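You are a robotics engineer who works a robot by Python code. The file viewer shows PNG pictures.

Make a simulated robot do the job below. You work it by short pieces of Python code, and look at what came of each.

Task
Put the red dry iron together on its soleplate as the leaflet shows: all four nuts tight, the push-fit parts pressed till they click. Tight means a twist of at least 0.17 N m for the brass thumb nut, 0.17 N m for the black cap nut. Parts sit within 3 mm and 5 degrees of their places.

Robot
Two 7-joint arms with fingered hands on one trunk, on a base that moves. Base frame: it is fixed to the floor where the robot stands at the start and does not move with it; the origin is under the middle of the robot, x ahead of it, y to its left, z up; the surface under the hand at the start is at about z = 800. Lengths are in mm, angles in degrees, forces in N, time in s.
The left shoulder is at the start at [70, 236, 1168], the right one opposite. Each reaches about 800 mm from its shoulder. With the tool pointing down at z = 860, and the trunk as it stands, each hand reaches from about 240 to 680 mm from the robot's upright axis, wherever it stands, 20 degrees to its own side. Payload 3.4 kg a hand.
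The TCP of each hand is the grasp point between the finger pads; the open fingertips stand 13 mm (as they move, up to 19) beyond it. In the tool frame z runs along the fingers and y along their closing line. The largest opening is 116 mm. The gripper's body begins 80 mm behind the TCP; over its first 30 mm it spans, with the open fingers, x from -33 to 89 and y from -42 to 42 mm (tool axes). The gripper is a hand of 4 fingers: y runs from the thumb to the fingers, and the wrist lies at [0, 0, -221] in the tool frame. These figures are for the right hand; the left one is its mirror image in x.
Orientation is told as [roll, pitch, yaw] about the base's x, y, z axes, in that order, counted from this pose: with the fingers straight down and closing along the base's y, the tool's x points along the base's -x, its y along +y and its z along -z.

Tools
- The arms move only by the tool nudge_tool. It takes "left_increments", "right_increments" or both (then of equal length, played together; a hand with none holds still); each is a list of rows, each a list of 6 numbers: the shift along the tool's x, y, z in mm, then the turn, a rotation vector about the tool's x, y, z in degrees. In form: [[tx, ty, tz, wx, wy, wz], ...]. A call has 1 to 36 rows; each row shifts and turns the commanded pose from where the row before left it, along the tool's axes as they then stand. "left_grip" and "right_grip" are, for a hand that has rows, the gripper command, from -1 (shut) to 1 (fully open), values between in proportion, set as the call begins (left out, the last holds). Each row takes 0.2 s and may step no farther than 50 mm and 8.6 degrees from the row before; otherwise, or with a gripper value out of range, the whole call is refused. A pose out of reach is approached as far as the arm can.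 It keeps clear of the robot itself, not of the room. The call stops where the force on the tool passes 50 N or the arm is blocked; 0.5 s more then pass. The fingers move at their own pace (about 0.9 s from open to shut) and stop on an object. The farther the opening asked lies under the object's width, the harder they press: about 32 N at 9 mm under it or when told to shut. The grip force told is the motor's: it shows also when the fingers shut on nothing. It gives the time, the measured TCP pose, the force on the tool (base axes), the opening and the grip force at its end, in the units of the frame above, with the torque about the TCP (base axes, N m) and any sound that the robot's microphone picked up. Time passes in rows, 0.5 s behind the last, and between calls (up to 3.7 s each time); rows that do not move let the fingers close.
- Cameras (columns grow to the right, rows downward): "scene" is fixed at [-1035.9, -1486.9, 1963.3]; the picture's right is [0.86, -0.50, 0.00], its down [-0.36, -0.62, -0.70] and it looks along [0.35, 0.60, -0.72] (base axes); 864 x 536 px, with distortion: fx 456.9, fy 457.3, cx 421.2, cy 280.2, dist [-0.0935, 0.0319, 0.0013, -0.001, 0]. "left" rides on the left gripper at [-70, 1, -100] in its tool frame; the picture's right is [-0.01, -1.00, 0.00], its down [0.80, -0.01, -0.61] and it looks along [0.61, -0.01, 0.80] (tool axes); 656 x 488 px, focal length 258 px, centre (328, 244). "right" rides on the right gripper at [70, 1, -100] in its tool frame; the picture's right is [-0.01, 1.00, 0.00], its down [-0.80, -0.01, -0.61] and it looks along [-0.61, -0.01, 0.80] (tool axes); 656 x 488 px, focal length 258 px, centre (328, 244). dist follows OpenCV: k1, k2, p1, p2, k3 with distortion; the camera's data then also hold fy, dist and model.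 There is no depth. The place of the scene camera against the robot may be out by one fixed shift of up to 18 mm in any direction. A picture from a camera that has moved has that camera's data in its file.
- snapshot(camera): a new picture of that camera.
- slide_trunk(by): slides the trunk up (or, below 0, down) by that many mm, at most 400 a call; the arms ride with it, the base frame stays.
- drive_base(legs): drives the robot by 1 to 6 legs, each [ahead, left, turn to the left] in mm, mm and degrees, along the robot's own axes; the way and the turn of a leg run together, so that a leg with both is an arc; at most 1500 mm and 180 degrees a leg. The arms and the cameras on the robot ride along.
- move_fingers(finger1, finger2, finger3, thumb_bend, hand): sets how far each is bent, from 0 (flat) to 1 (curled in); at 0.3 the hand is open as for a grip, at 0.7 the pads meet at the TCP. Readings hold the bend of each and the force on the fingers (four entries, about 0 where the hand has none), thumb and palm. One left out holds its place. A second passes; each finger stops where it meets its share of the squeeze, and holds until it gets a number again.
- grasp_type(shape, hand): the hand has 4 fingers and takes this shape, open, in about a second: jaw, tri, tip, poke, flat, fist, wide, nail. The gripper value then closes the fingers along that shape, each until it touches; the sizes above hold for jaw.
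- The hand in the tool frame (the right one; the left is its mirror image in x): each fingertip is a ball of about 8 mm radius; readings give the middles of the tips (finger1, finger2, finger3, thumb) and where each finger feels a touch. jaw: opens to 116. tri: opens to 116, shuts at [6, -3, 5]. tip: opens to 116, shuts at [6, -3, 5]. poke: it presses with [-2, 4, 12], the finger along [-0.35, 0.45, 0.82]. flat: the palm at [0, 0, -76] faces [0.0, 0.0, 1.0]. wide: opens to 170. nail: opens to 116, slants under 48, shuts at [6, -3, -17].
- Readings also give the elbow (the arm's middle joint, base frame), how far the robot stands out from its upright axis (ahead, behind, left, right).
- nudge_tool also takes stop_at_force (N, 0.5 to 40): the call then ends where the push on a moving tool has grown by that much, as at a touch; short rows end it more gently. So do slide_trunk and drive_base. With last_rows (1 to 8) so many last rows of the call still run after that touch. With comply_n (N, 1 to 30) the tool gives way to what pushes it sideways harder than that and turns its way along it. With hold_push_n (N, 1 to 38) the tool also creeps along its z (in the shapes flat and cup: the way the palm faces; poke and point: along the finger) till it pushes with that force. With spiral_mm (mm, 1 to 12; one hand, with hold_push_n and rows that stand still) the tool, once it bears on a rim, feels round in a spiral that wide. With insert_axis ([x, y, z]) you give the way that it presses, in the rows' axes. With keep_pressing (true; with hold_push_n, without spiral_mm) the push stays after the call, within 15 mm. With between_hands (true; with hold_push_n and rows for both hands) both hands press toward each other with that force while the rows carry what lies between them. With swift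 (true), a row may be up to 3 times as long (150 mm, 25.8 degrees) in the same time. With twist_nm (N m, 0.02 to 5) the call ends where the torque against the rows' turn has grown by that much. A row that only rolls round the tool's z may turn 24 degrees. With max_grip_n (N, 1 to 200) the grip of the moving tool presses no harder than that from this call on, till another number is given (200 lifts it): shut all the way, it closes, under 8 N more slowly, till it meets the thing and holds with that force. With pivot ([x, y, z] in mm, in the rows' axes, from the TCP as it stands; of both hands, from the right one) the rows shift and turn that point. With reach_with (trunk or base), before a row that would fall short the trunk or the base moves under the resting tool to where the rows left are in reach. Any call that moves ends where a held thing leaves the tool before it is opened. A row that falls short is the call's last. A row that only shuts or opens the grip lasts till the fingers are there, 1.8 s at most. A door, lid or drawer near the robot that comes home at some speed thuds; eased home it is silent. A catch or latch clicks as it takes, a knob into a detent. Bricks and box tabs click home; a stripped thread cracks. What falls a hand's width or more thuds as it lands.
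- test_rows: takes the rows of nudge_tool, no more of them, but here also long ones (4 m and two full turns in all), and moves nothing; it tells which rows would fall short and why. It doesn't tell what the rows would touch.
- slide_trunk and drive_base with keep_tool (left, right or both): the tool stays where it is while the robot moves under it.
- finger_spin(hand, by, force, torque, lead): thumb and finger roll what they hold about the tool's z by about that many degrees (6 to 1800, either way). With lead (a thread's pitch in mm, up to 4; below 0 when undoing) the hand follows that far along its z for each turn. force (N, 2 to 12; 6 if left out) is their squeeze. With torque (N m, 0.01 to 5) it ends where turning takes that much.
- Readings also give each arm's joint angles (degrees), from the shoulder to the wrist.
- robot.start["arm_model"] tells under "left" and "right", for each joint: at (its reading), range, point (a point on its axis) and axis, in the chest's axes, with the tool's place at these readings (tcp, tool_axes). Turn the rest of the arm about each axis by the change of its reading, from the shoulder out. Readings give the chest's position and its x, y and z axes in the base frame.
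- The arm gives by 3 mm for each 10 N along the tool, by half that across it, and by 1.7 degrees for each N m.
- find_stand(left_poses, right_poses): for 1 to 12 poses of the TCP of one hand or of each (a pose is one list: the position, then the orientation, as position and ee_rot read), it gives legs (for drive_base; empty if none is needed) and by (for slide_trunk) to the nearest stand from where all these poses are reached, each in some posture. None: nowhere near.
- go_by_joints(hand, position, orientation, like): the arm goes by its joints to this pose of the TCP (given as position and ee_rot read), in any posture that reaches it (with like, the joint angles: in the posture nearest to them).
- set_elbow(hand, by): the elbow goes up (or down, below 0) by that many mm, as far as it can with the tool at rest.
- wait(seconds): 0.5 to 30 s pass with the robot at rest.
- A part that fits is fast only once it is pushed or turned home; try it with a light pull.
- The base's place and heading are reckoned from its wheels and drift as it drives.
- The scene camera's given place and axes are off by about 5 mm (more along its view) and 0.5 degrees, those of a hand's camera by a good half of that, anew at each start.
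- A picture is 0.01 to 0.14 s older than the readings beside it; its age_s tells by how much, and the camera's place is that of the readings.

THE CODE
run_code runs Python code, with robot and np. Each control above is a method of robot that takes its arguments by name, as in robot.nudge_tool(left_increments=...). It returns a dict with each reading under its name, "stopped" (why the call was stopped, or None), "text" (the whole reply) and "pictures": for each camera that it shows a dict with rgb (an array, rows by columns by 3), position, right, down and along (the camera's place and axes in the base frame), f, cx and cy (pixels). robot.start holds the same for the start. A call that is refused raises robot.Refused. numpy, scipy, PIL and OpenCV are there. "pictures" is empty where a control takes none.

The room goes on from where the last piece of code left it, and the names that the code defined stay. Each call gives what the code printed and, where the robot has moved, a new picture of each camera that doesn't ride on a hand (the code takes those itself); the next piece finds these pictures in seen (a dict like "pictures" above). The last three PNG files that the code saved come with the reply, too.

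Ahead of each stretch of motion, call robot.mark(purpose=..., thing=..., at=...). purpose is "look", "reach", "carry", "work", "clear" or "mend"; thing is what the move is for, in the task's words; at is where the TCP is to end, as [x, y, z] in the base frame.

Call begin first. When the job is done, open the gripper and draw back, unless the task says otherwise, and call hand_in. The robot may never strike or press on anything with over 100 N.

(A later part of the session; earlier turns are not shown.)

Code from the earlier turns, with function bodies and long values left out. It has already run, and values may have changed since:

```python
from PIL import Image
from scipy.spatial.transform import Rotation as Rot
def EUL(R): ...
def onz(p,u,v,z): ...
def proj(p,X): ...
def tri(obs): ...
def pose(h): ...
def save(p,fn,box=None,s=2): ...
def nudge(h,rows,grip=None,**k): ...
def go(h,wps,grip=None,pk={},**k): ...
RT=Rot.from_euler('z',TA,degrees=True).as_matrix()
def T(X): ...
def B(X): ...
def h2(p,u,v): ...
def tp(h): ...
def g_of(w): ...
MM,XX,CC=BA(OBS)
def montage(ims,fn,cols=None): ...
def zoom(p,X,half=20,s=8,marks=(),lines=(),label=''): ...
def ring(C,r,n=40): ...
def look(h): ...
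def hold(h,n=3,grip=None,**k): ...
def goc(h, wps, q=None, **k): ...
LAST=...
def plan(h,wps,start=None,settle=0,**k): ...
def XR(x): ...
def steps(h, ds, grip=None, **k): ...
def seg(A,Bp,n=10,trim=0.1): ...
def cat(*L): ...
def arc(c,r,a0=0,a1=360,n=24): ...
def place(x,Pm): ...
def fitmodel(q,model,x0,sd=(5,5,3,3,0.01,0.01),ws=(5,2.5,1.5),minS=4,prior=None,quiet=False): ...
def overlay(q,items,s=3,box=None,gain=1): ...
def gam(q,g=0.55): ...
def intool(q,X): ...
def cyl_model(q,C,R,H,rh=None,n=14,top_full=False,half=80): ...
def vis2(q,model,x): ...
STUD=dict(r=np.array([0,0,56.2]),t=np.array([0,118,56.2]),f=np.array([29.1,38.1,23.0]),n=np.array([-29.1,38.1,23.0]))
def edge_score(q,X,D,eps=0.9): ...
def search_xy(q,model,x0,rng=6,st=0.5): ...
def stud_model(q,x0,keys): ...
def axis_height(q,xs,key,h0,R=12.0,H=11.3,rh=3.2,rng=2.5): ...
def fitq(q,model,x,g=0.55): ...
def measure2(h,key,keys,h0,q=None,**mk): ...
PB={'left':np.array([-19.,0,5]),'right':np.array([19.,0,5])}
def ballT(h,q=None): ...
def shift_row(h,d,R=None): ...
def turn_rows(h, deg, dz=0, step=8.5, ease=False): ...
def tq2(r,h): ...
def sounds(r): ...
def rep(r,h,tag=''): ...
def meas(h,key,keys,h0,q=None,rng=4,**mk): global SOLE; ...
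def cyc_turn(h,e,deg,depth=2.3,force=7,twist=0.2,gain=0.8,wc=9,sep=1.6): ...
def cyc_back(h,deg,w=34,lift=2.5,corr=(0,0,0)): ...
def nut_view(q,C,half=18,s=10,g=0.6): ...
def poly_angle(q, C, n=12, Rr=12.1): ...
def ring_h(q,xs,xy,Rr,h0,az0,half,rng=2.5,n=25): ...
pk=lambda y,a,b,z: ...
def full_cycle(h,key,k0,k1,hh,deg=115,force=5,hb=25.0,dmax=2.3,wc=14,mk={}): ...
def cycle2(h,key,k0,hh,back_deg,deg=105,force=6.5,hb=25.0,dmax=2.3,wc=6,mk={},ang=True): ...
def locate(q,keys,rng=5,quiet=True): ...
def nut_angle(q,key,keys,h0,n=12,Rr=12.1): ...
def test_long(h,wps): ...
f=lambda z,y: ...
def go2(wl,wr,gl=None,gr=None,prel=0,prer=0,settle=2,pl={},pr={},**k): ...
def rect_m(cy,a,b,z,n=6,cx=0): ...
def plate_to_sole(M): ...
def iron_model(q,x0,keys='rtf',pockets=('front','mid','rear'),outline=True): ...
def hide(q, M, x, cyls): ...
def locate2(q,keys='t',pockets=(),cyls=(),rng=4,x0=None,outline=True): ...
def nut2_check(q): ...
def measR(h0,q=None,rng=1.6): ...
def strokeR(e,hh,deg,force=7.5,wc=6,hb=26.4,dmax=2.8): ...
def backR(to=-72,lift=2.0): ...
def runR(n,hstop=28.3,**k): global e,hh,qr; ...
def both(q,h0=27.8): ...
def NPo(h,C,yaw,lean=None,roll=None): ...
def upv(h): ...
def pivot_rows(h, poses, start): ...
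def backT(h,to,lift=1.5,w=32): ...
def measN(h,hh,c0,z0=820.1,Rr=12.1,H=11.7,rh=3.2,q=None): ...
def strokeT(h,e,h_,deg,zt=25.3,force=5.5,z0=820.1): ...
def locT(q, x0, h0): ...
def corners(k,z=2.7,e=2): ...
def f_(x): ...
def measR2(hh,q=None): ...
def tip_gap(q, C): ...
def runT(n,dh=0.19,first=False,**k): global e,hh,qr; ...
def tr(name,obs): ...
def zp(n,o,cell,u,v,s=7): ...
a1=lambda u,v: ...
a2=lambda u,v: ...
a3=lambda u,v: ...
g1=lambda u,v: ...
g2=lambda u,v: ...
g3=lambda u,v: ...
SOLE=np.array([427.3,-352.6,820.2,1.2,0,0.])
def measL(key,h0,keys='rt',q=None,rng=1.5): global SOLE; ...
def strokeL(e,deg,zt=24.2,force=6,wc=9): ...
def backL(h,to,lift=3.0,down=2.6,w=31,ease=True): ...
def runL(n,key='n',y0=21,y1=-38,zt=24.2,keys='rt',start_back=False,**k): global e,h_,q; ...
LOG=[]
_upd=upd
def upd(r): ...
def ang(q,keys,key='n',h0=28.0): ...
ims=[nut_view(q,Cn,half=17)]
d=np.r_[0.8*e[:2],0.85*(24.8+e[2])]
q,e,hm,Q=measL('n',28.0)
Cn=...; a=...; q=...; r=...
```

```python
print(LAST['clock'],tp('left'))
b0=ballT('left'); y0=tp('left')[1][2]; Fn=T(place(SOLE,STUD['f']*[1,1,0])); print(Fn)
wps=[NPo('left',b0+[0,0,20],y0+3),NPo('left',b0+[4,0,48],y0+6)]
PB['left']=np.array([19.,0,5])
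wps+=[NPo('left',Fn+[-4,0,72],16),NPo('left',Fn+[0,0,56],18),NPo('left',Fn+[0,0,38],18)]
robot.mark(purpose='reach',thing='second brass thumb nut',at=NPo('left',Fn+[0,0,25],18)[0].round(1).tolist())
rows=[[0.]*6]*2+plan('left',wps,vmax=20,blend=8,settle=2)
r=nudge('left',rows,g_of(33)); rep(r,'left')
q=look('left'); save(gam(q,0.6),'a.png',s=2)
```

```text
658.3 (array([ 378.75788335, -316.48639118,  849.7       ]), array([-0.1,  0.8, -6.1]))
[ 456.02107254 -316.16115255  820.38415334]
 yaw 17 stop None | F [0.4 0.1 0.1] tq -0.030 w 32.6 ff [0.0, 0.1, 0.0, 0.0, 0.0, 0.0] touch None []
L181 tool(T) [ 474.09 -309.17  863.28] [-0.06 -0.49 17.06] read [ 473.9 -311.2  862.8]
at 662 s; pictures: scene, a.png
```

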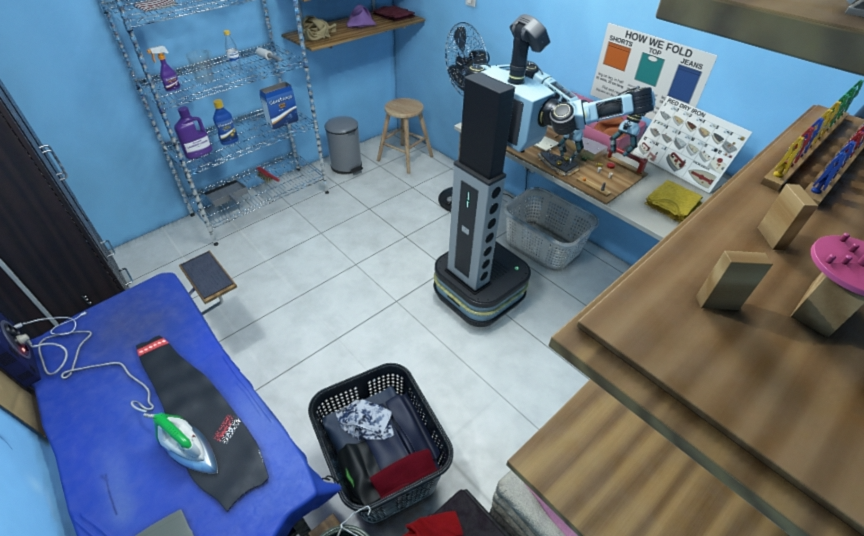

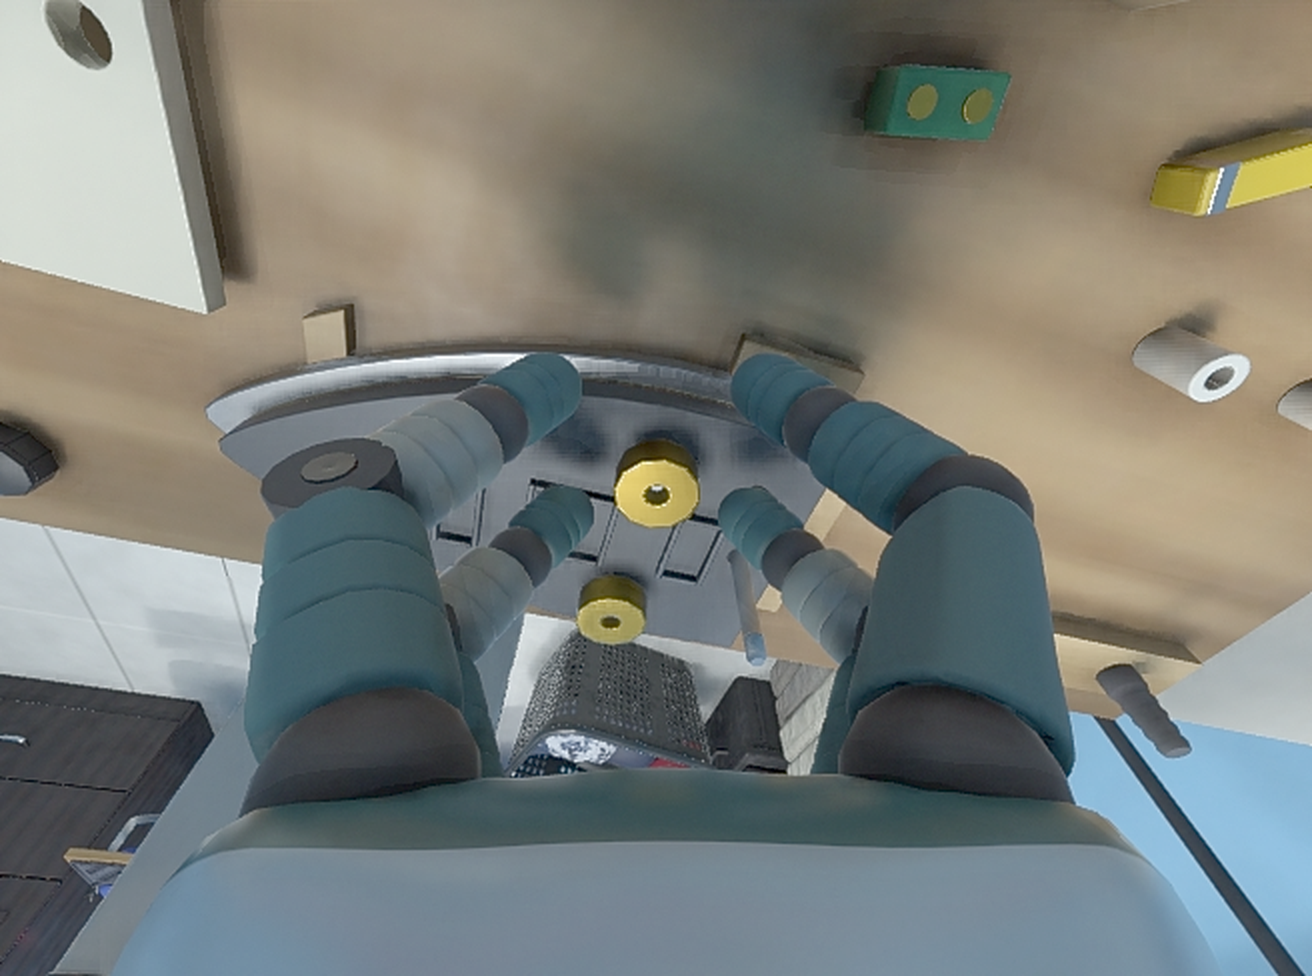

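```python
def measF(h0,q=None):
    global SOLE
    import io,contextlib
    if q is None:
        with contextlib.redirect_stdout(io.StringIO()): q=look('left')
    N1=STUD['n']*[1,1,0]+[0,0,28.0]; m=cyl_model(q,place(SOLE,N1),11.95,11.7,3.2,n=14,top_full=True)
    Rz=Rot.from_euler('z',-SOLE[3],degrees=True).as_matrix()
    M=vis2(q,cat(stud_model(q,SOLE,'r'),(m[0]@Rz.T+N1,m[1]@Rz.T)),SOLE); G=gam(q)
    x=search_xy(G,M,SOLE,4,0.3); x=fitmodel(G,M,x,sd=(3,3,0.8,0.25,.01,.01),ws=(2,1.5,1.5),prior=np.r_[x[:2],SOLE[2:]],minS=1.5,quiet=True)
    Q=fitq(q,M,x); hf=axis_height(q,x,'f',h0,H=11.7,rng=1.8)
    C=place(x,STUD['f']*[1,1,0]+[0,0,hf]); M2=vis2(q,cyl_model(q,C,11.95,11.7,3.2,n=18,top_full=True),np.r_[T(C),0,0,0])
    y=fitmodel(G,M2,np.r_[T(C),0,0,0],sd=(1,1,0.05,.01,.01,.01),ws=(1.5,1.5),minS=1.5,quiet=True)
    e=np.r_[y[:2],x[2]]-ballT('left',q); q['xs']=x; q['C']=B(y[:3]); q['M']=M; a,c=poly_angle(q,q['C'])
    print(q['name'],'sole',x[:4].round(1),'Q %.2f far nut %.2f (free fit shift %s) angle %.1f off'%(Q,hf,(y[:2]-T(C)[:2]).round(1),a-1.3),e[:2].round(2),'tips at %.1f'%-e[2]); return q,e,hf,Q
q,e,hf,Q=measF(28.3,q)
Image.fromarray(overlay(gam(q,0.6),[place(q['xs'],q['M'][0]),ring(q['C'],12)],s=7,box=(250,200,420,345))).save('a.png')
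```

```text
L181 sole [ 427.  -353.8  819.9    1.6] Q 0.80 far nut 28.20 (free fit shift [ 0.  -0.2]) angle 8.2 off [-0.93 -0.39] tips at 38.2
at 662 s; pictures: a.png
```

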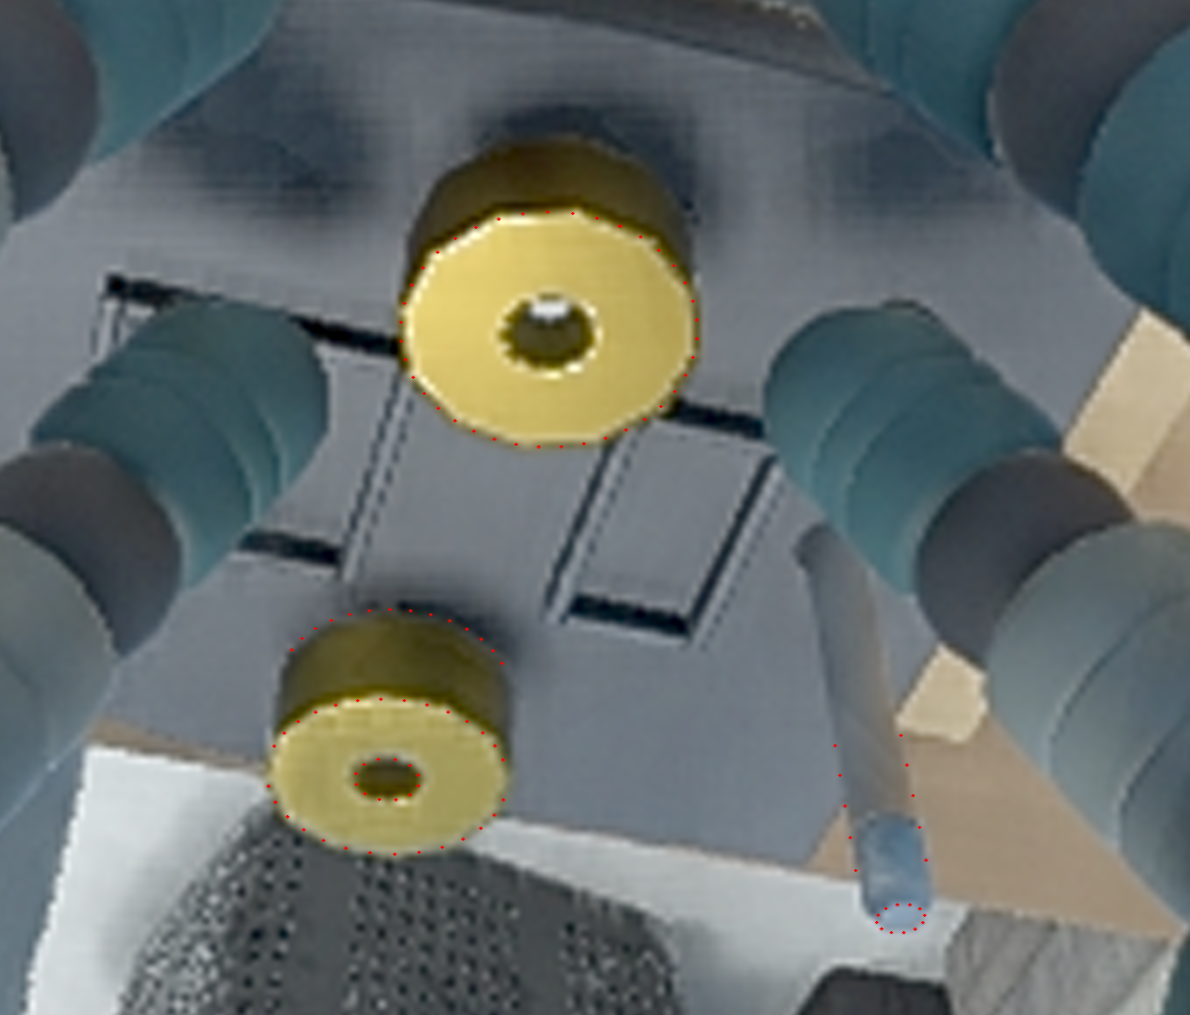

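```python
robot.mark(purpose='work',thing='second brass thumb nut',at=NPo('left',Fn+[0,0,25],-15)[0].round(1).tolist())
d=np.r_[0.8*e[:2]+[0,-0.5],24.9+e[2]]
r=steps('left',[d*0.3,d*0.4,d*0.22,d*0.08,[0,0,0]],stop_at_force=4); rep(r,'left','down')
q,e,hf,Q=measF(28.2); ims=[nut_view(q,q['C'],half=17)]
def firm_stroke(e,nstep,step=7,force=13,zt=24.8,goal=0.26,m=lambda:measF(28.1)):
    global q
    d=np.r_[0.75*e[:2],0.8*(zt+e[2])]
    if np.linalg.norm(d)>0.9: nudge('left',[shift_row('left',d)]); rows=[[0.]*6]*4
    else: rows=[shift_row('left',d)]+[[0.]*6]*3
    r=nudge('left',rows,g_of(3),max_grip_n=force); rep(r,'left','pinch')
    for i in range(nstep+1):
        q,e,hf,Q=m(); ims.append(nut_view(q,q['C'],half=17))
        if i==nstep or tq2(r,'left')>goal or np.linalg.norm(r['left_force'])>8: break
        r=nudge('left',turn_rows('left',step,0,step=4),pivot=PB['left'].tolist(),twist_nm=0.25); rep(r,'left','step ')
    return r
if not r['stopped'] and Q>0.6: r=firm_stroke(e,5)
montage(ims,'a.png',4)
```

```text
down yaw 17 stop None | F [ 0.2  0.2 -0.1] tq -0.008 w 32.6 ff [0.0, 0.0, 0.0, 0.1, 0.0, 0.0] touch None []
L182 sole [ 428.4 -355.7  820.4    1.8] Q 0.86 far nut 28.20 (free fit shift [ 0.1 -0.4]) angle 3.7 off [0.16 0.81] tips at 25.5
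pinch yaw 17 stop None | F [-0.8  0.7 -1. ] tq -0.072 w 9.7 ff [0.1, 11.2, 10.8, 0.1, 0.0, 0.1] touch [None, [20.7, 12.5, 4.2], [17.0, -12.3, 3.7], None] []
L183 sole [ 427.6 -355.3  820.8    1.4] Q 0.88 far nut 27.55 (free fit shift [-0.   0.1]) angle 6.7 off [-0.28  0.83] tips at 24.9
step  yaw 10 stop None | F [-0.8 -1.2 -1.4] tq 0.041 w 9.5 ff [0.0, 9.9, 10.8, 0.0, 0.0, 0.1] touch [None, [20.2, 11.3, 3.8], [17.4, -12.0, 4.3], None] []
L184 sole [ 426.8 -354.   820.3    1.3] Q 0.86 far nut 27.90 (free fit shift [-0.  0.]) angle 4.2 off [0.07 0.32] tips at 24.8
step  yaw 3 stop None | F [ 0.2  0.6 -1.4] tq 0.111 w 9.4 ff [0.0, 10.6, 10.0, 0.0, 0.0, 0.0] touch [None, [19.3, 12.2, 4.0], [18.2, -10.8, 4.0], None] []
L185 sole [ 428.  -355.1  820.5    1.3] Q 0.89 far nut 28.20 (free fit shift [-0.1 -0.1]) angle 7.2 off [0.23 0.69] tips at 24.7
step  yaw -4 stop None | F [ 1.2 -1.3 -1.4] tq 0.156 w 9.3 ff [0.1, 10.6, 12.3, 0.0, 0.0, 0.1] touch [None, [18.2, 12.4, 4.2], [19.6, -12.1, 4.1], None] []
L186 sole [ 426.7 -353.4  819.4    1.5] Q 0.87 far nut 27.40 (free fit shift [ 0.  -0.1]) angle 4.7 off [-0.96  0.37] tips at 26.0
step  yaw -10 stop None | F [ 0.9 -0.9 -1.3] tq 0.247 w 9.3 ff [0.0, 12.7, 13.6, 0.0, 0.0, 0.0] touch [None, [18.2, 11.6, 3.6], [19.2, -12.6, 4.3], None] []
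L187 sole [ 427.7 -352.6  819.5    1.5] Q 0.80 far nut 27.70 (free fit shift [ 0.  -0.4]) angle 3.7 off [-1.02  0.55] tips at 26.1
step  yaw -17 stop None | F [-0.3  0.6 -1.3] tq 0.278 w 9.4 ff [0.0, 15.7, 14.5, 0.0, 0.0, 0.0] touch [None, [17.3, 12.7, 3.5], [20.3, -12.0, 4.0], None] []
L188 sole [ 427.2 -353.4  819.7    1.5] Q 0.83 far nut 27.80 (free fit shift [-0.1 -0.4]) angle 4.7 off [-0.19  0.62] tips at 25.8
at 684 s; pictures: scene, a.png
```

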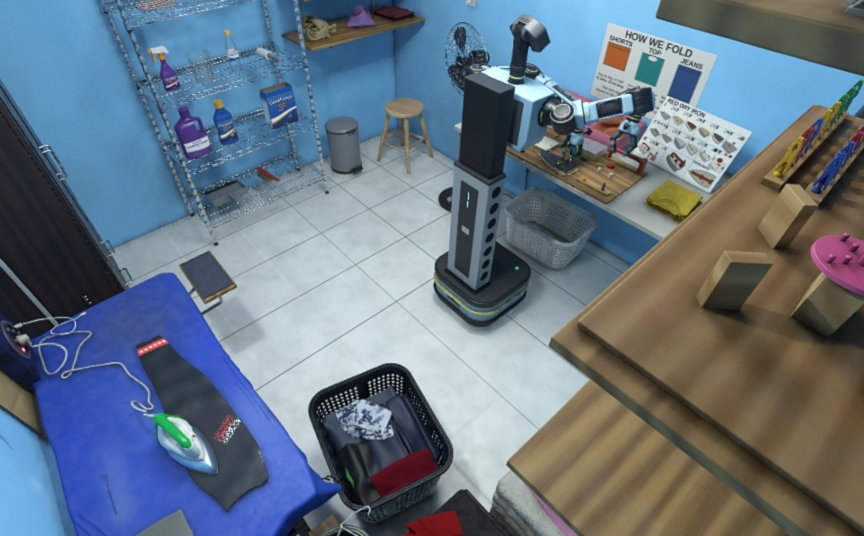

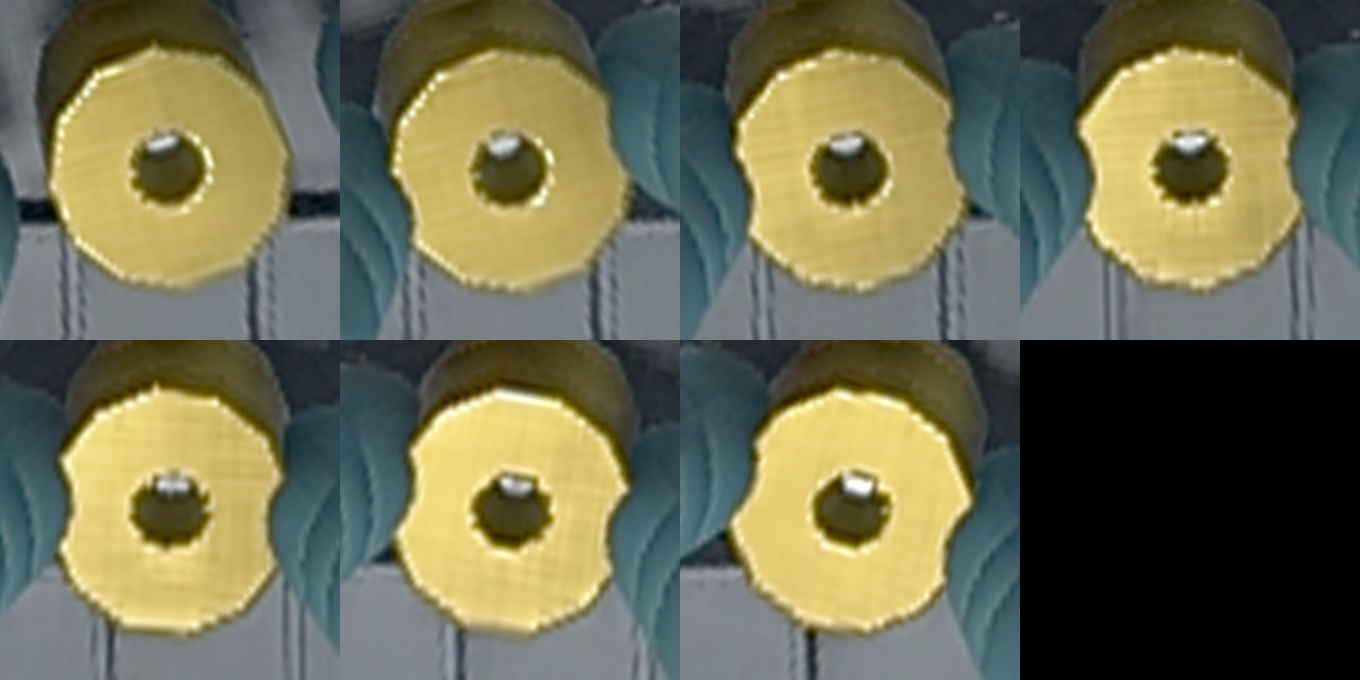

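```python
def box_model(q,x,L,Wd,H,extra=(),n=8,bottom=True):
    # box with its top's middle at the origin, length along x
    c=np.array([[-L/2,-Wd/2,0],[L/2,-Wd/2,0],[L/2,Wd/2,0],[-L/2,Wd/2,0]]); Ls=[]; p,Q_=XR(np.array(x,float)); cam=Q_.T@(q['position']-p)
    nrm=[[0,-1,0],[1,0,0],[0,1,0],[-1,0,0]]; seen=[np.dot(nrm[i],cam-c[i])>0 for i in range(4)]
    for i in range(4):
        m=max(3,int(n*np.linalg.norm(c[(i+1)%4]-c[i])/L)); Ls.append(seg(c[i],c[(i+1)%4],m,0.14))
        if bottom and seen[i]: Ls.append(seg(c[i]-[0,0,H],c[(i+1)%4]-[0,0,H],m,0.14))
        if bottom and seen[i]!=seen[i-1]: Ls.append(seg(c[i],c[i]-[0,0,H],4,0.2))
    return cat(*Ls,*extra)
def fit_box(q,x0,dims,extra=(),sd=(4,4,1.0,4,.01,.01),rng=4,mask=True,quiet=False,bottom=True):
    x0=np.array(x0,float); M=box_model(q,x0,*dims,extra,bottom=bottom); M=vis2(q,M,x0) if mask else M; G=gam(q); best=None
    for dy in (-4,0,4):
        x=search_xy(G,M,x0+[0,0,0,dy*(sd[3]>1),0,0],rng,0.5); x=fitmodel(G,M,x,sd=sd,ws=(2.5,1.5,1.5),prior=np.r_[x[:2],x0[2:]],minS=1.5,quiet=True)
        sc=edge_score(G,place(x,M[0]),M[1]@XR(x)[1].T,0.7).mean()
        if best is None or sc>best[0]: best=(sc,x)
    x=best[1]
    if not quiet: print(q['name'],'box',x.round(2),'Q %.2f'%fitq(q,M,x))
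    return x,M
for n in ('L181','L182','L185'):
    qq=CC[n]; print(n,proj(qq,B([556,-350,828.5])).round(0))
X=tri([(CC['L181'],922/2-.25,102/2-.25),g1(272,892),g2(940,1022)]); print(T(X[0]),X[1])
GEX=[arc([-6,0,0.8],3.1,n=10),arc([6,0,0.8],3.1,n=10)]; ims=[]
for n in ('L181','L182','L185'):
    qq=CC[n]; x,M=fit_box(qq,[558,-349,829,-74,0,0],(24,12,15),GEX,sd=(4,4,2,4,.01,.01),rng=5)
    ims.append(zoom(gam(qq),B(x[:3]),half=46,s=6,marks=list(place(x,M[0]))))
montage(ims,'a.png')
```

```text
L181 [476.  61.]
L182 [483.  60.]
L185 [437.  18.]
[ 555.61890091 -342.69011242  829.53634723] [array([0.9, 4.8]), array([-0.8, -4.8]), array([-1.2, -0.4])]
L181 box [ 558.78 -348.38  825.66  -75.79    0.     -0.  ] Q 0.79
L182 box [ 559.94 -350.07  826.21  -75.26    0.     -0.  ] Q 0.75
L185 box [ 559.45 -350.05  825.36  -76.42   -0.     -0.  ] Q 0.61
at 684 s; pictures: a.png
```

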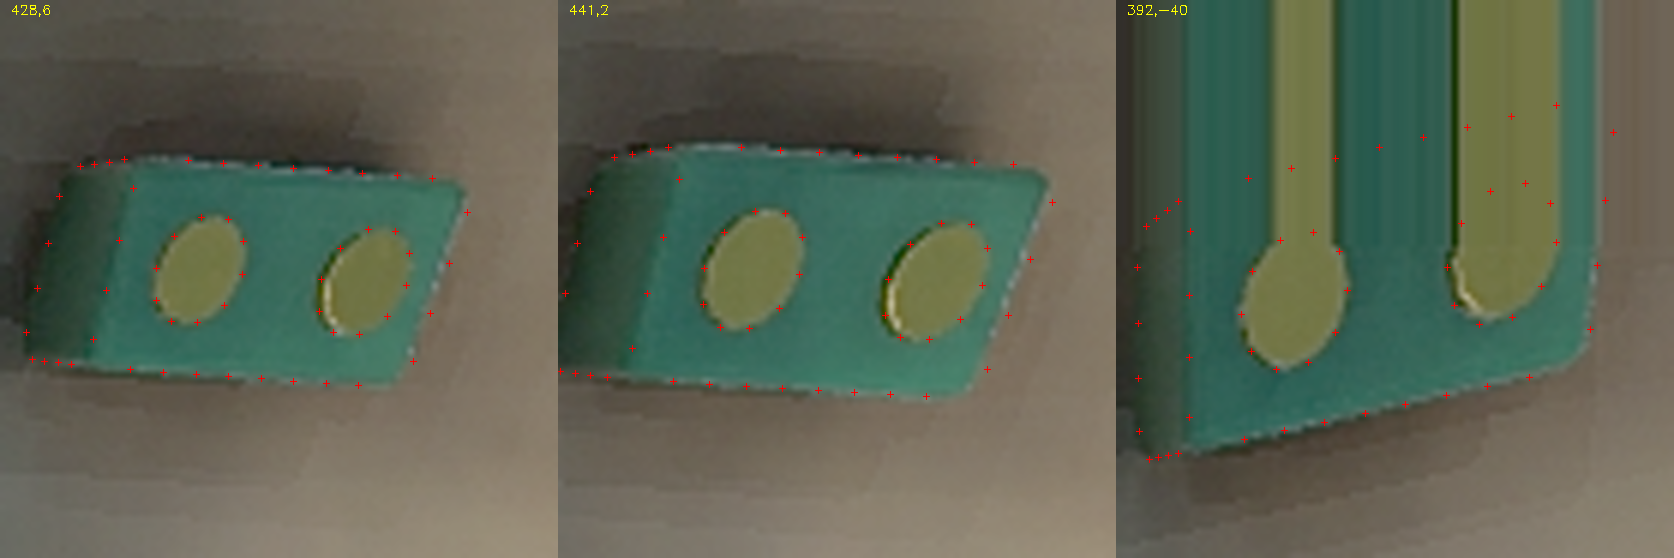

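```python
b0=ballT('left'); y0=tp('left')[1][2]; wps=[NPo('left',b0+[0,0,16],y0+4),NPo('left',b0+[25,-5,34],y0+12)]
PB['left']=np.array([-19.,0,5]); GR=np.array([559.3,-349.3,826.3,-75.7,0,0])
wps+=[NPo('left',[GR[0]-4,GR[1],868],12),NPo('left',[GR[0],GR[1],845],14.3)]
robot.mark(purpose='reach',thing='green terminal block',at=NPo('left',[GR[0],GR[1],823],14.3)[0].round(1).tolist())
rows=[[0.]*6]*2+plan('left',wps,vmax=20,blend=10,settle=2)
r=nudge('left',rows,g_of(34)); rep(r,'left'); print(r['left_joint angles'])
q=look('left'); x,M=fit_box(q,GR,(24,12,13.5),GEX,sd=(4,4,2,4,.01,.01),rng=5); print(x[:3]-ballT('left',q))
montage([zoom(gam(q),B(x[:3]),half=46,s=6,marks=list(place(x,M[0])))],'a.png'); save(gam(q,0.6),'b.png',s=2)
```

```text
yaw 14 stop None | F [ 0.2 -0.8 -0.7] tq 0.016 w 33.6 ff [0.1, 0.0, 0.0, 0.0, 0.0, 0.0] touch None []
[79.8, -23.2, -97.1, 47.9, -95.1, 81.5, -4.5]
L189 tool(T) [ 541.61 -353.9   850.1 ] [ 0.27  0.03 13.54] read [ 540.4 -355.4  851. ]
L189 box [ 557.69 -347.23  821.8   -74.78    0.     -0.  ] Q 0.63
[ -2.3799559    2.2020232  -23.28982378]
at 687 s; pictures: scene, a.png, b.png
```

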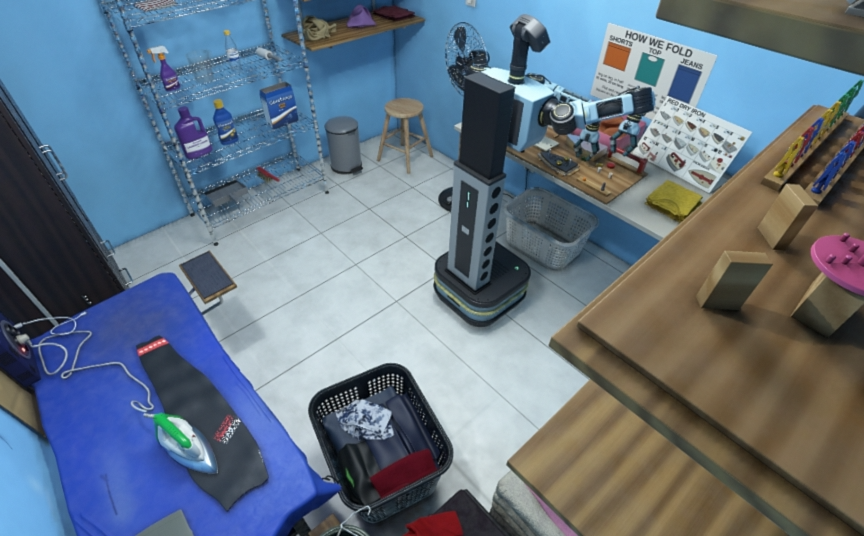

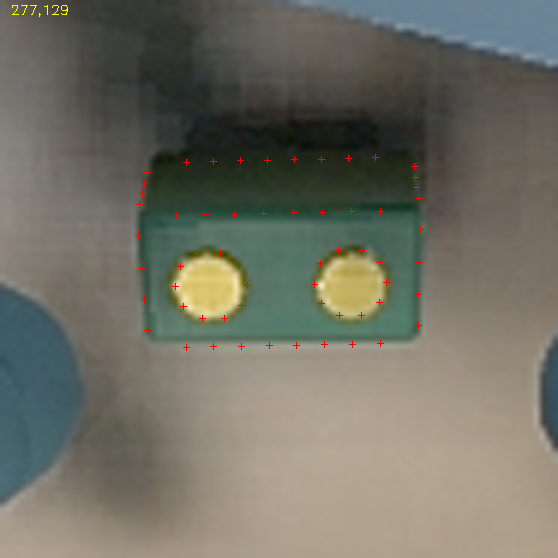

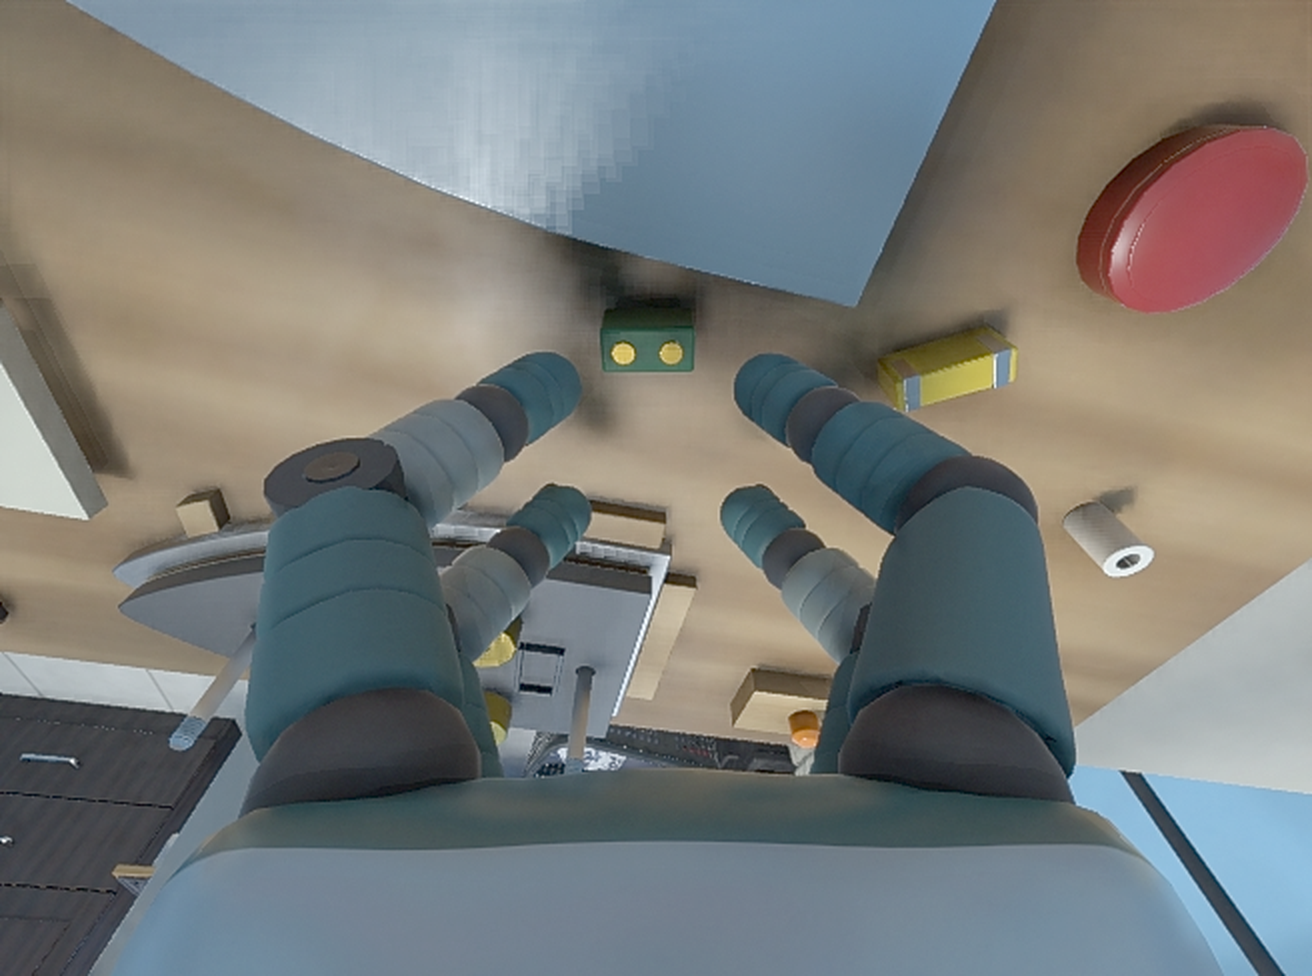

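```python
z1=lambda u,v: zp('L181',(428,6),(0,0),u,v,6); z2=lambda u,v: zp('L182',(441,2),(558,0),u,v,6); z3=lambda u,v: zp('L189',(277,129),(0,0),u,v,6)
S=[]
for o in ([z1(199,269),z2(751,269),z3(209,286)],[z1(367,281),z2(938,281),z3(351,285)]):
    X,res=tri(o); S.append(T(X)); print(T(X).round(2),np.abs(res).max())
print(np.linalg.norm(S[0]-S[1]))
zt=(S[0][2]+S[1][2])/2-0.8
cs=[T(onz(*z3(u,v),zt)) for u,v in [(139,211),(421,207),(420,341),(146,342)]]; print(np.round(cs,1),[round(np.linalg.norm(cs[i]-cs[(i+1)%4]),1) for i in range(4)])
# yellow
yo=[tri([h2(CC['L181'],*a),h2(CC['L189'],*b)]) for a,b in [((1222,166),(897,381)),((1203,215),(900,412))]]
for X,res in yo: print('yellow',T(X).round(1),np.abs(res).max())
montage([zoom(gam(CC['L189']),B([571,-426,822]),half=46,s=8),zoom(gam(CC['L181']),B([568,-420,822]),half=46,s=8)],'a.png')
```

```text
[ 557.95 -341.95  828.89] 3.6
[ 560.9  -353.34  829.29] 3.8
11.76921440626727
[[ 563.3 -334.4  828.3]
 [ 569.  -356.2  828.3]
 [ 558.  -359.4  828.3]
 [ 552.3 -336.9  828.3]] [np.float64(22.6), np.float64(11.5), np.float64(23.2), np.float64(11.3)]
yellow [ 567.5 -411.5  828.6] 1.7
yellow [ 558.9 -417.9  826.9] 1.5
at 687 s; pictures: a.png
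```

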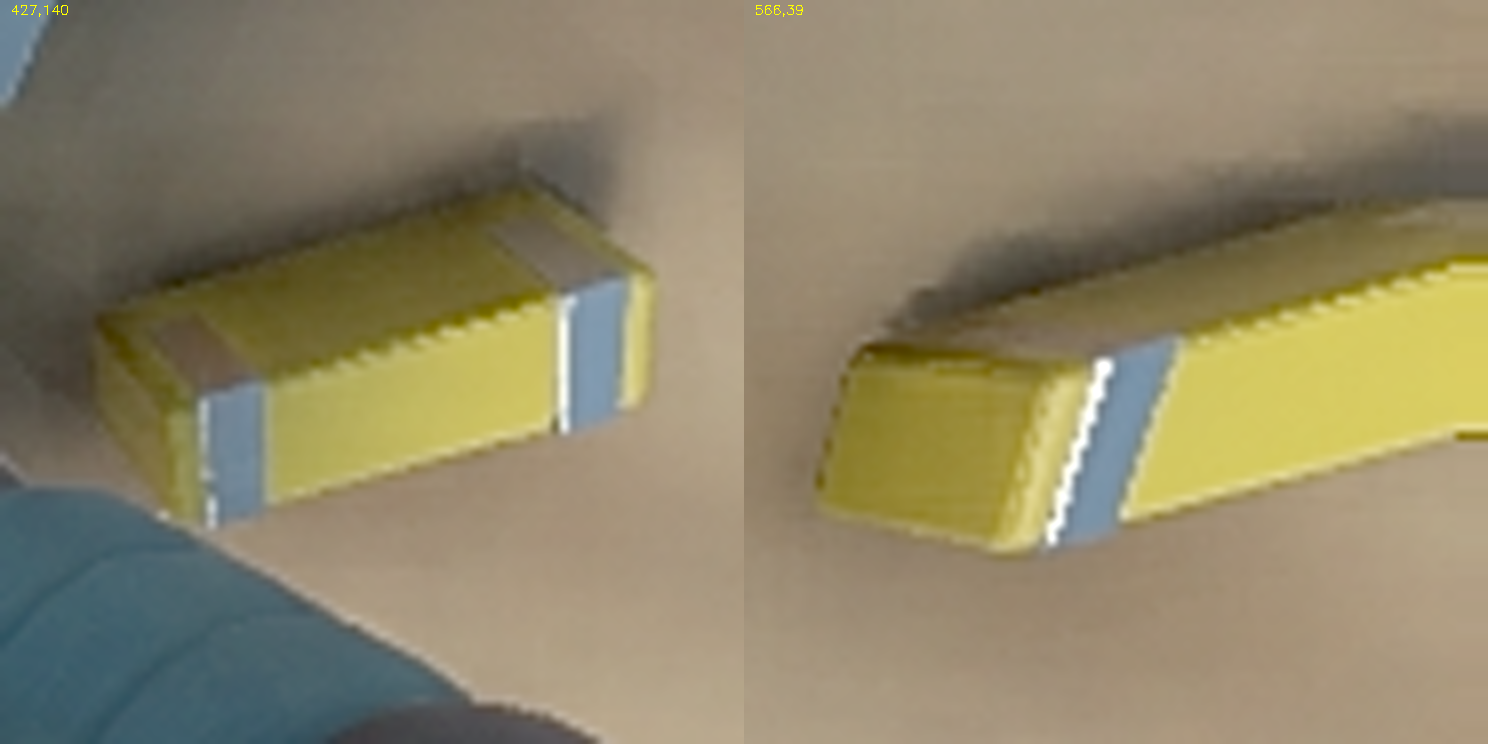

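```python
GD=(23.2,11.4,13.0); GEX=[arc([-5.9,0,0.8],3.1,n=10),arc([5.9,0,0.8],3.1,n=10)]
x,M=fit_box(q,[560.6,-346.7,828,-75.3,0,0],GD,GEX,sd=(4,4,0.4,4,.01,.01),rng=2)
yw=x[3]+90; off=-1.2*np.array([np.cos(np.radians(yw)),np.sin(np.radians(yw)),0])
r=goc('left',[NPo('left',np.r_[x[:2],836]+off+[0,-0.3,0],yw),NPo('left',np.r_[x[:2],825.2]+off+[0,-0.6,0],yw)],q,pk=dict(vmax=8,blend=3,settle=1),stop_at_force=4); rep(r,'left')
q=look('left'); x,M=fit_box(q,x,GD,GEX,sd=(4,4,0.6,4,.01,.01),rng=3); e=x[:3]+off-ballT('left',q); print(e.round(2),tp('left')[1])
montage([zoom(gam(q),B(x[:3]),half=56,s=6,marks=list(place(x,M[0])))],'a.png')
```

```text
L189 box [ 560.1  -346.84  827.37  -75.51   -0.     -0.  ] Q 0.60
 yaw 14 stop None | F [ 0.6  0.7 -0.2] tq -0.040 w 33.6 ff [0.0, 0.1, 0.0, 0.1, 0.1, 0.0] touch None []
L190 tool(T) [ 539.91 -352.7   833.39] [ 0.08 -0.06 14.41] read [ 540.7 -353.7  832.7]
L190 box [ 559.15 -347.26  827.93  -75.85    0.     -0.  ] Q 0.71
[-0.32  0.41 -0.47] [ 0.1  0.  14.4]
at 688 s; pictures: scene, a.png
```

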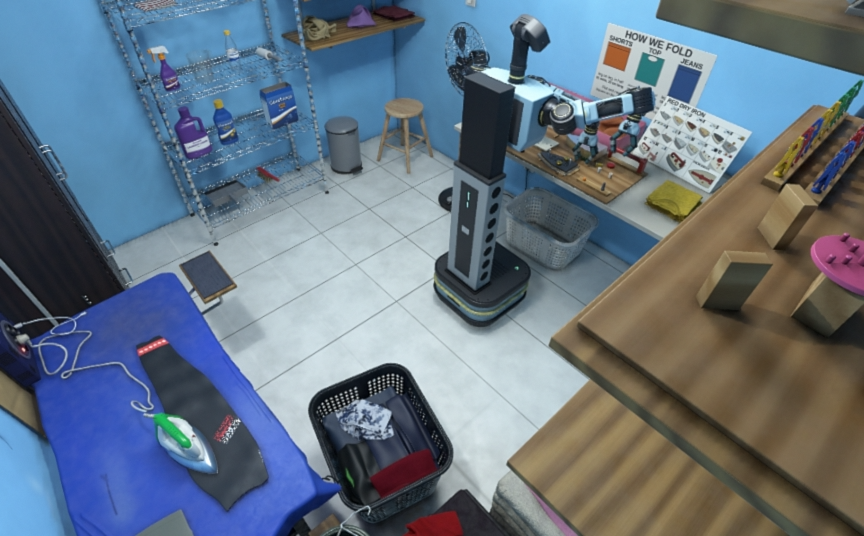

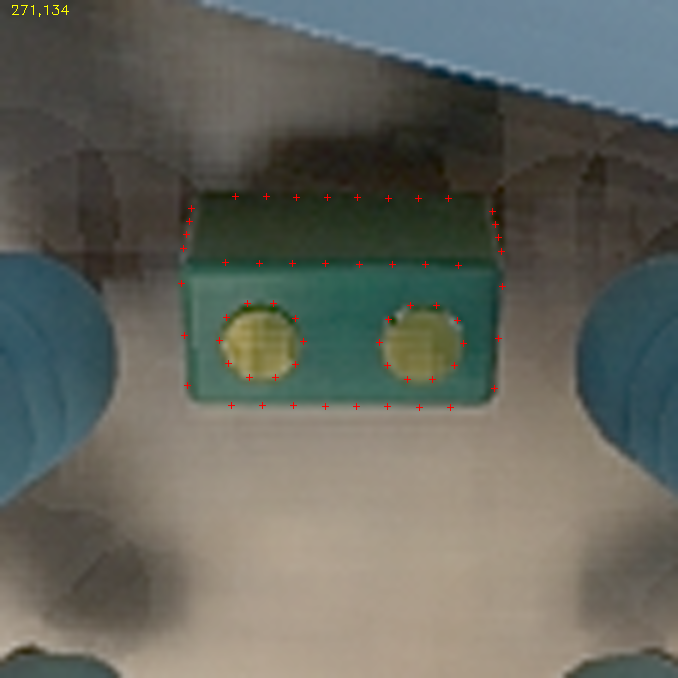

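```python
r=steps('left',[[-0.2,0.1,-2.2],[0,0,-1.6]],stop_at_force=4); rep(r,'left')
r=hold('left',3,g_of(10),max_grip_n=6); rep(r,'left','pinch')
q=look('left'); x,M=fit_box(q,x,GD,GEX,sd=(4,4,0.6,4,.01,.01),rng=3); print((x[:3]-ballT('left',q)).round(2),q['tips'].tolist())
montage([zoom(gam(q),B(x[:3]),half=56,s=6,marks=list(place(x,M[0])))],'a.png')
```

```text
yaw 14 stop None | F [1.3 0.6 0.6] tq 0.015 w 33.6 ff [0.0, 0.0, 0.1, 0.0, 0.0, 0.0] touch None []
pinch yaw 14 stop None | F [-1.  -0.2 -0.1] tq -0.020 w 18.4 ff [6.1, 0.0, 0.0, 0.1, 6.0, 0.0] touch [[-18.7, 12.3, 5.5], None, None, [-19.0, -11.3, 4.1]] []
L191 tool(T) [ 540.3  -353.54  833.15] [ 0.04 -0.17 14.46] read [ 539.9 -354.2  831.7]
L191 box [ 559.49 -347.75  828.83  -75.46    0.     -0.  ] Q 0.77
[0.78 1.04 0.63] [[-18.9, 18.2, 4.5], [19.0, 8.3, 1.8], [19.2, -8.4, 1.3], [-18.6, -16.9, 4.4]]
at 690 s; pictures: scene, a.png
```

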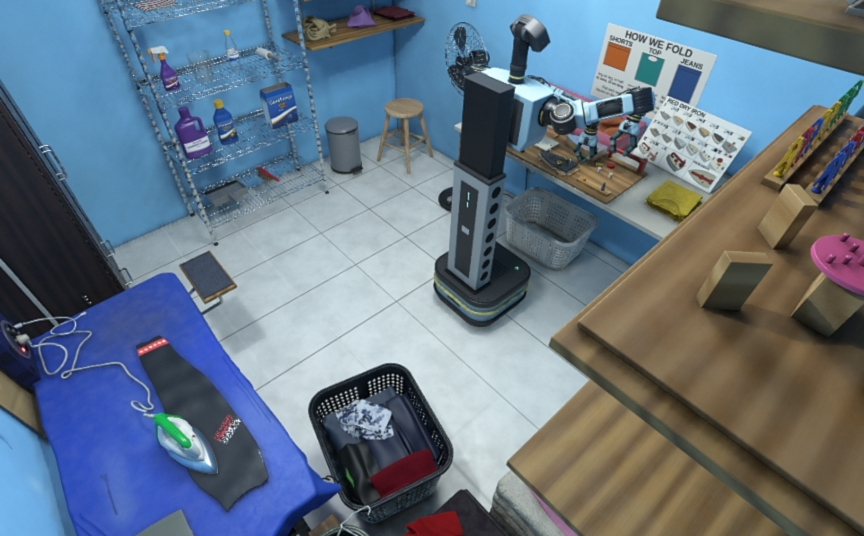

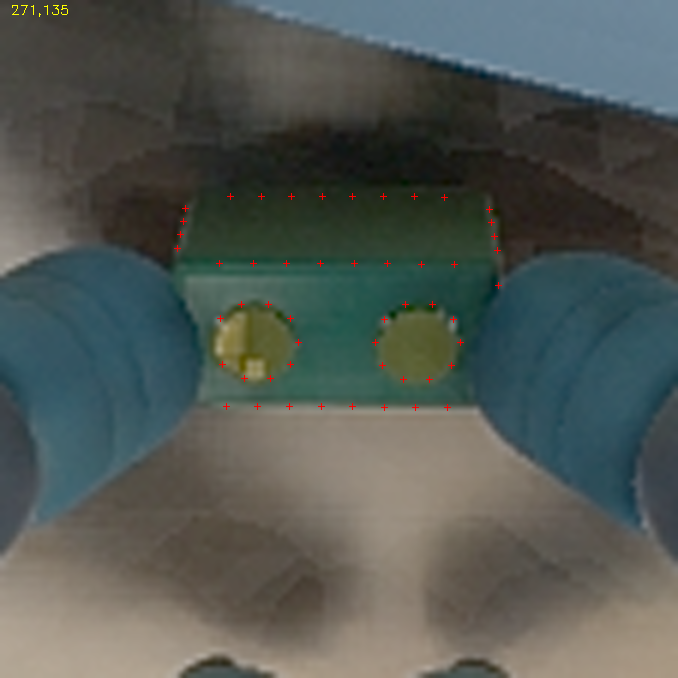

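```python
def part_in_tool(q,x): 
    p,Q_=XR(x); t,R=q['tool']; return R.T@(p-t),R.T@Q_
def part_world(q,pt):
    t,R=q['tool']; p=t+R@pt[0]; Q_=R@pt[1]; return np.r_[T(p),Rot.from_matrix(RT.T@Q_).as_euler('zxy',degrees=True)]
GT=part_in_tool(q,x)
RP=T(place(SOLE,[0.5,17.6,0])); print(RP)
robot.mark(purpose='carry',thing='green terminal block',at=NPo('left',RP+[0,0,28],91)[0].round(1).tolist())
r=steps('left',[[0,0,4],[-1,0,8],[-2,0,8]]); rep(r,'left','lift')
q=look('left'); x,M=fit_box(q,part_world(q,GT),GD,GEX,sd=(4,4,0.6,4,3,3),rng=2); print(intool(q,B(x[:3])).round(2),GT[0].round(2))
montage([zoom(gam(q),B(x[:3]),half=56,s=6,marks=list(place(x,M[0])))],'a.png')
```

```text
[ 427.95549177 -337.38691935  820.38415334]
lift yaw 14 stop None | F [-0.3 -0.7 -0.1] tq 0.031 w 17.7 ff [6.0, 0.0, 0.0, 0.1, 5.9, 0.1] touch [[-19.7, 13.0, 5.2], None, None, [-19.1, -11.6, 3.9]] []
L192 tool(T) [ 536.67 -352.2   851.74] [-0.06 -0.09 14.35] read [ 537.  -353.9  851.7]
L192 box [ 555.92 -346.53  847.27  -75.54    0.69   -3.24] Q 0.84
[-20.05   0.73   4.51] [-20.02   0.82   4.37]
at 692 s; pictures: scene, a.png
```

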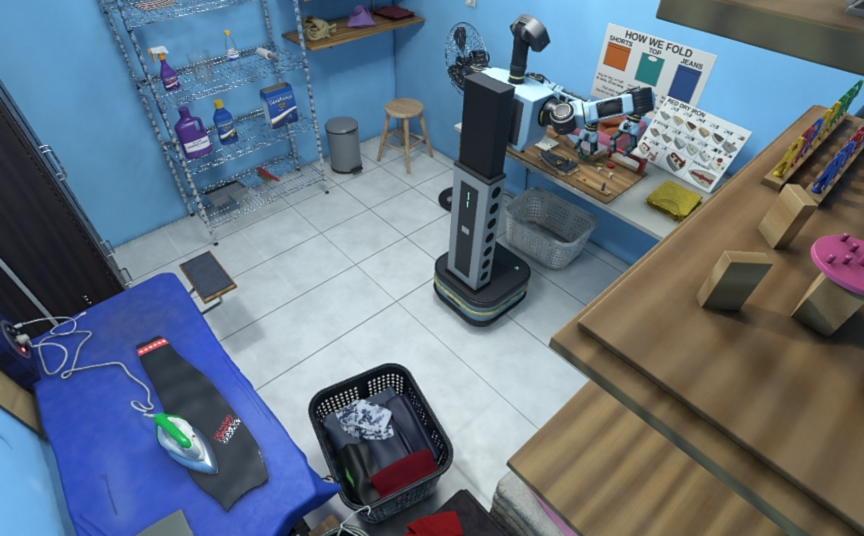

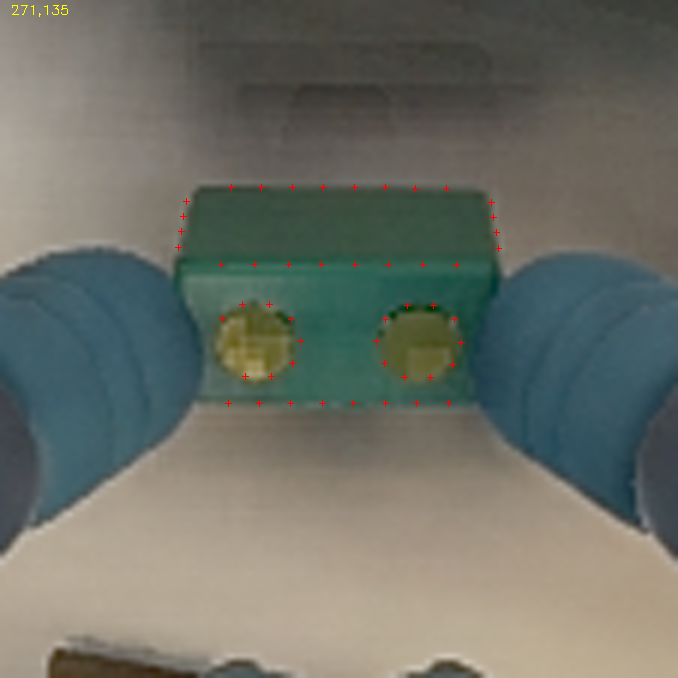

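```python
GD=(23.2,11.4,14.2); x,M=fit_box(q,np.r_[x[:4],0,0],GD,GEX,sd=(4,4,0.6,4,.01,.01),rng=1); GT=part_in_tool(q,x); print(GT[0].round(2))
def tool_for_part(pt,x):
    p,Q_=XR(np.array(x,float)); R=Q_@pt[1].T; return (p-R@pt[0],R)
yI=SOLE[3]; tgt=lambda z,d=(0,0): tool_for_part(GT,[RP[0]+d[0],RP[1]+d[1],z,yI,0,0])
print(EUL(RT.T@tgt(860)[1]))
wps=[NPo('left',[545,-345,885],22),NPo('left',[470,-338,905],70),tgt(903),tgt(885),tgt(862)]
r=go('left',wps,pk=dict(vmax=24,blend=10,settle=2)); rep(r,'left')
q=look('left'); save(gam(q,0.6),'a.png',s=2)
```

```text
L192 box [ 555.89 -346.56  847.15  -75.47    0.     -0.  ] Q 0.92
[-20.01   0.71   4.62]
[-0.05704622 -0.08654146 91.29140338]
 yaw 91 stop None | F [-0.6  0.1 -0.6] tq -0.031 w 17.7 ff [6.0, 0.0, 0.0, 0.0, 6.0, 0.0] touch [[-18.8, 13.0, 5.5], None, None, [-19.4, -11.2, 3.8]] []
L193 tool(T) [ 430.52 -357.24  867.21] [-0.17  0.05 91.44] read [ 429.5 -358.1  867.4]
at 695 s; pictures: scene, a.png
```

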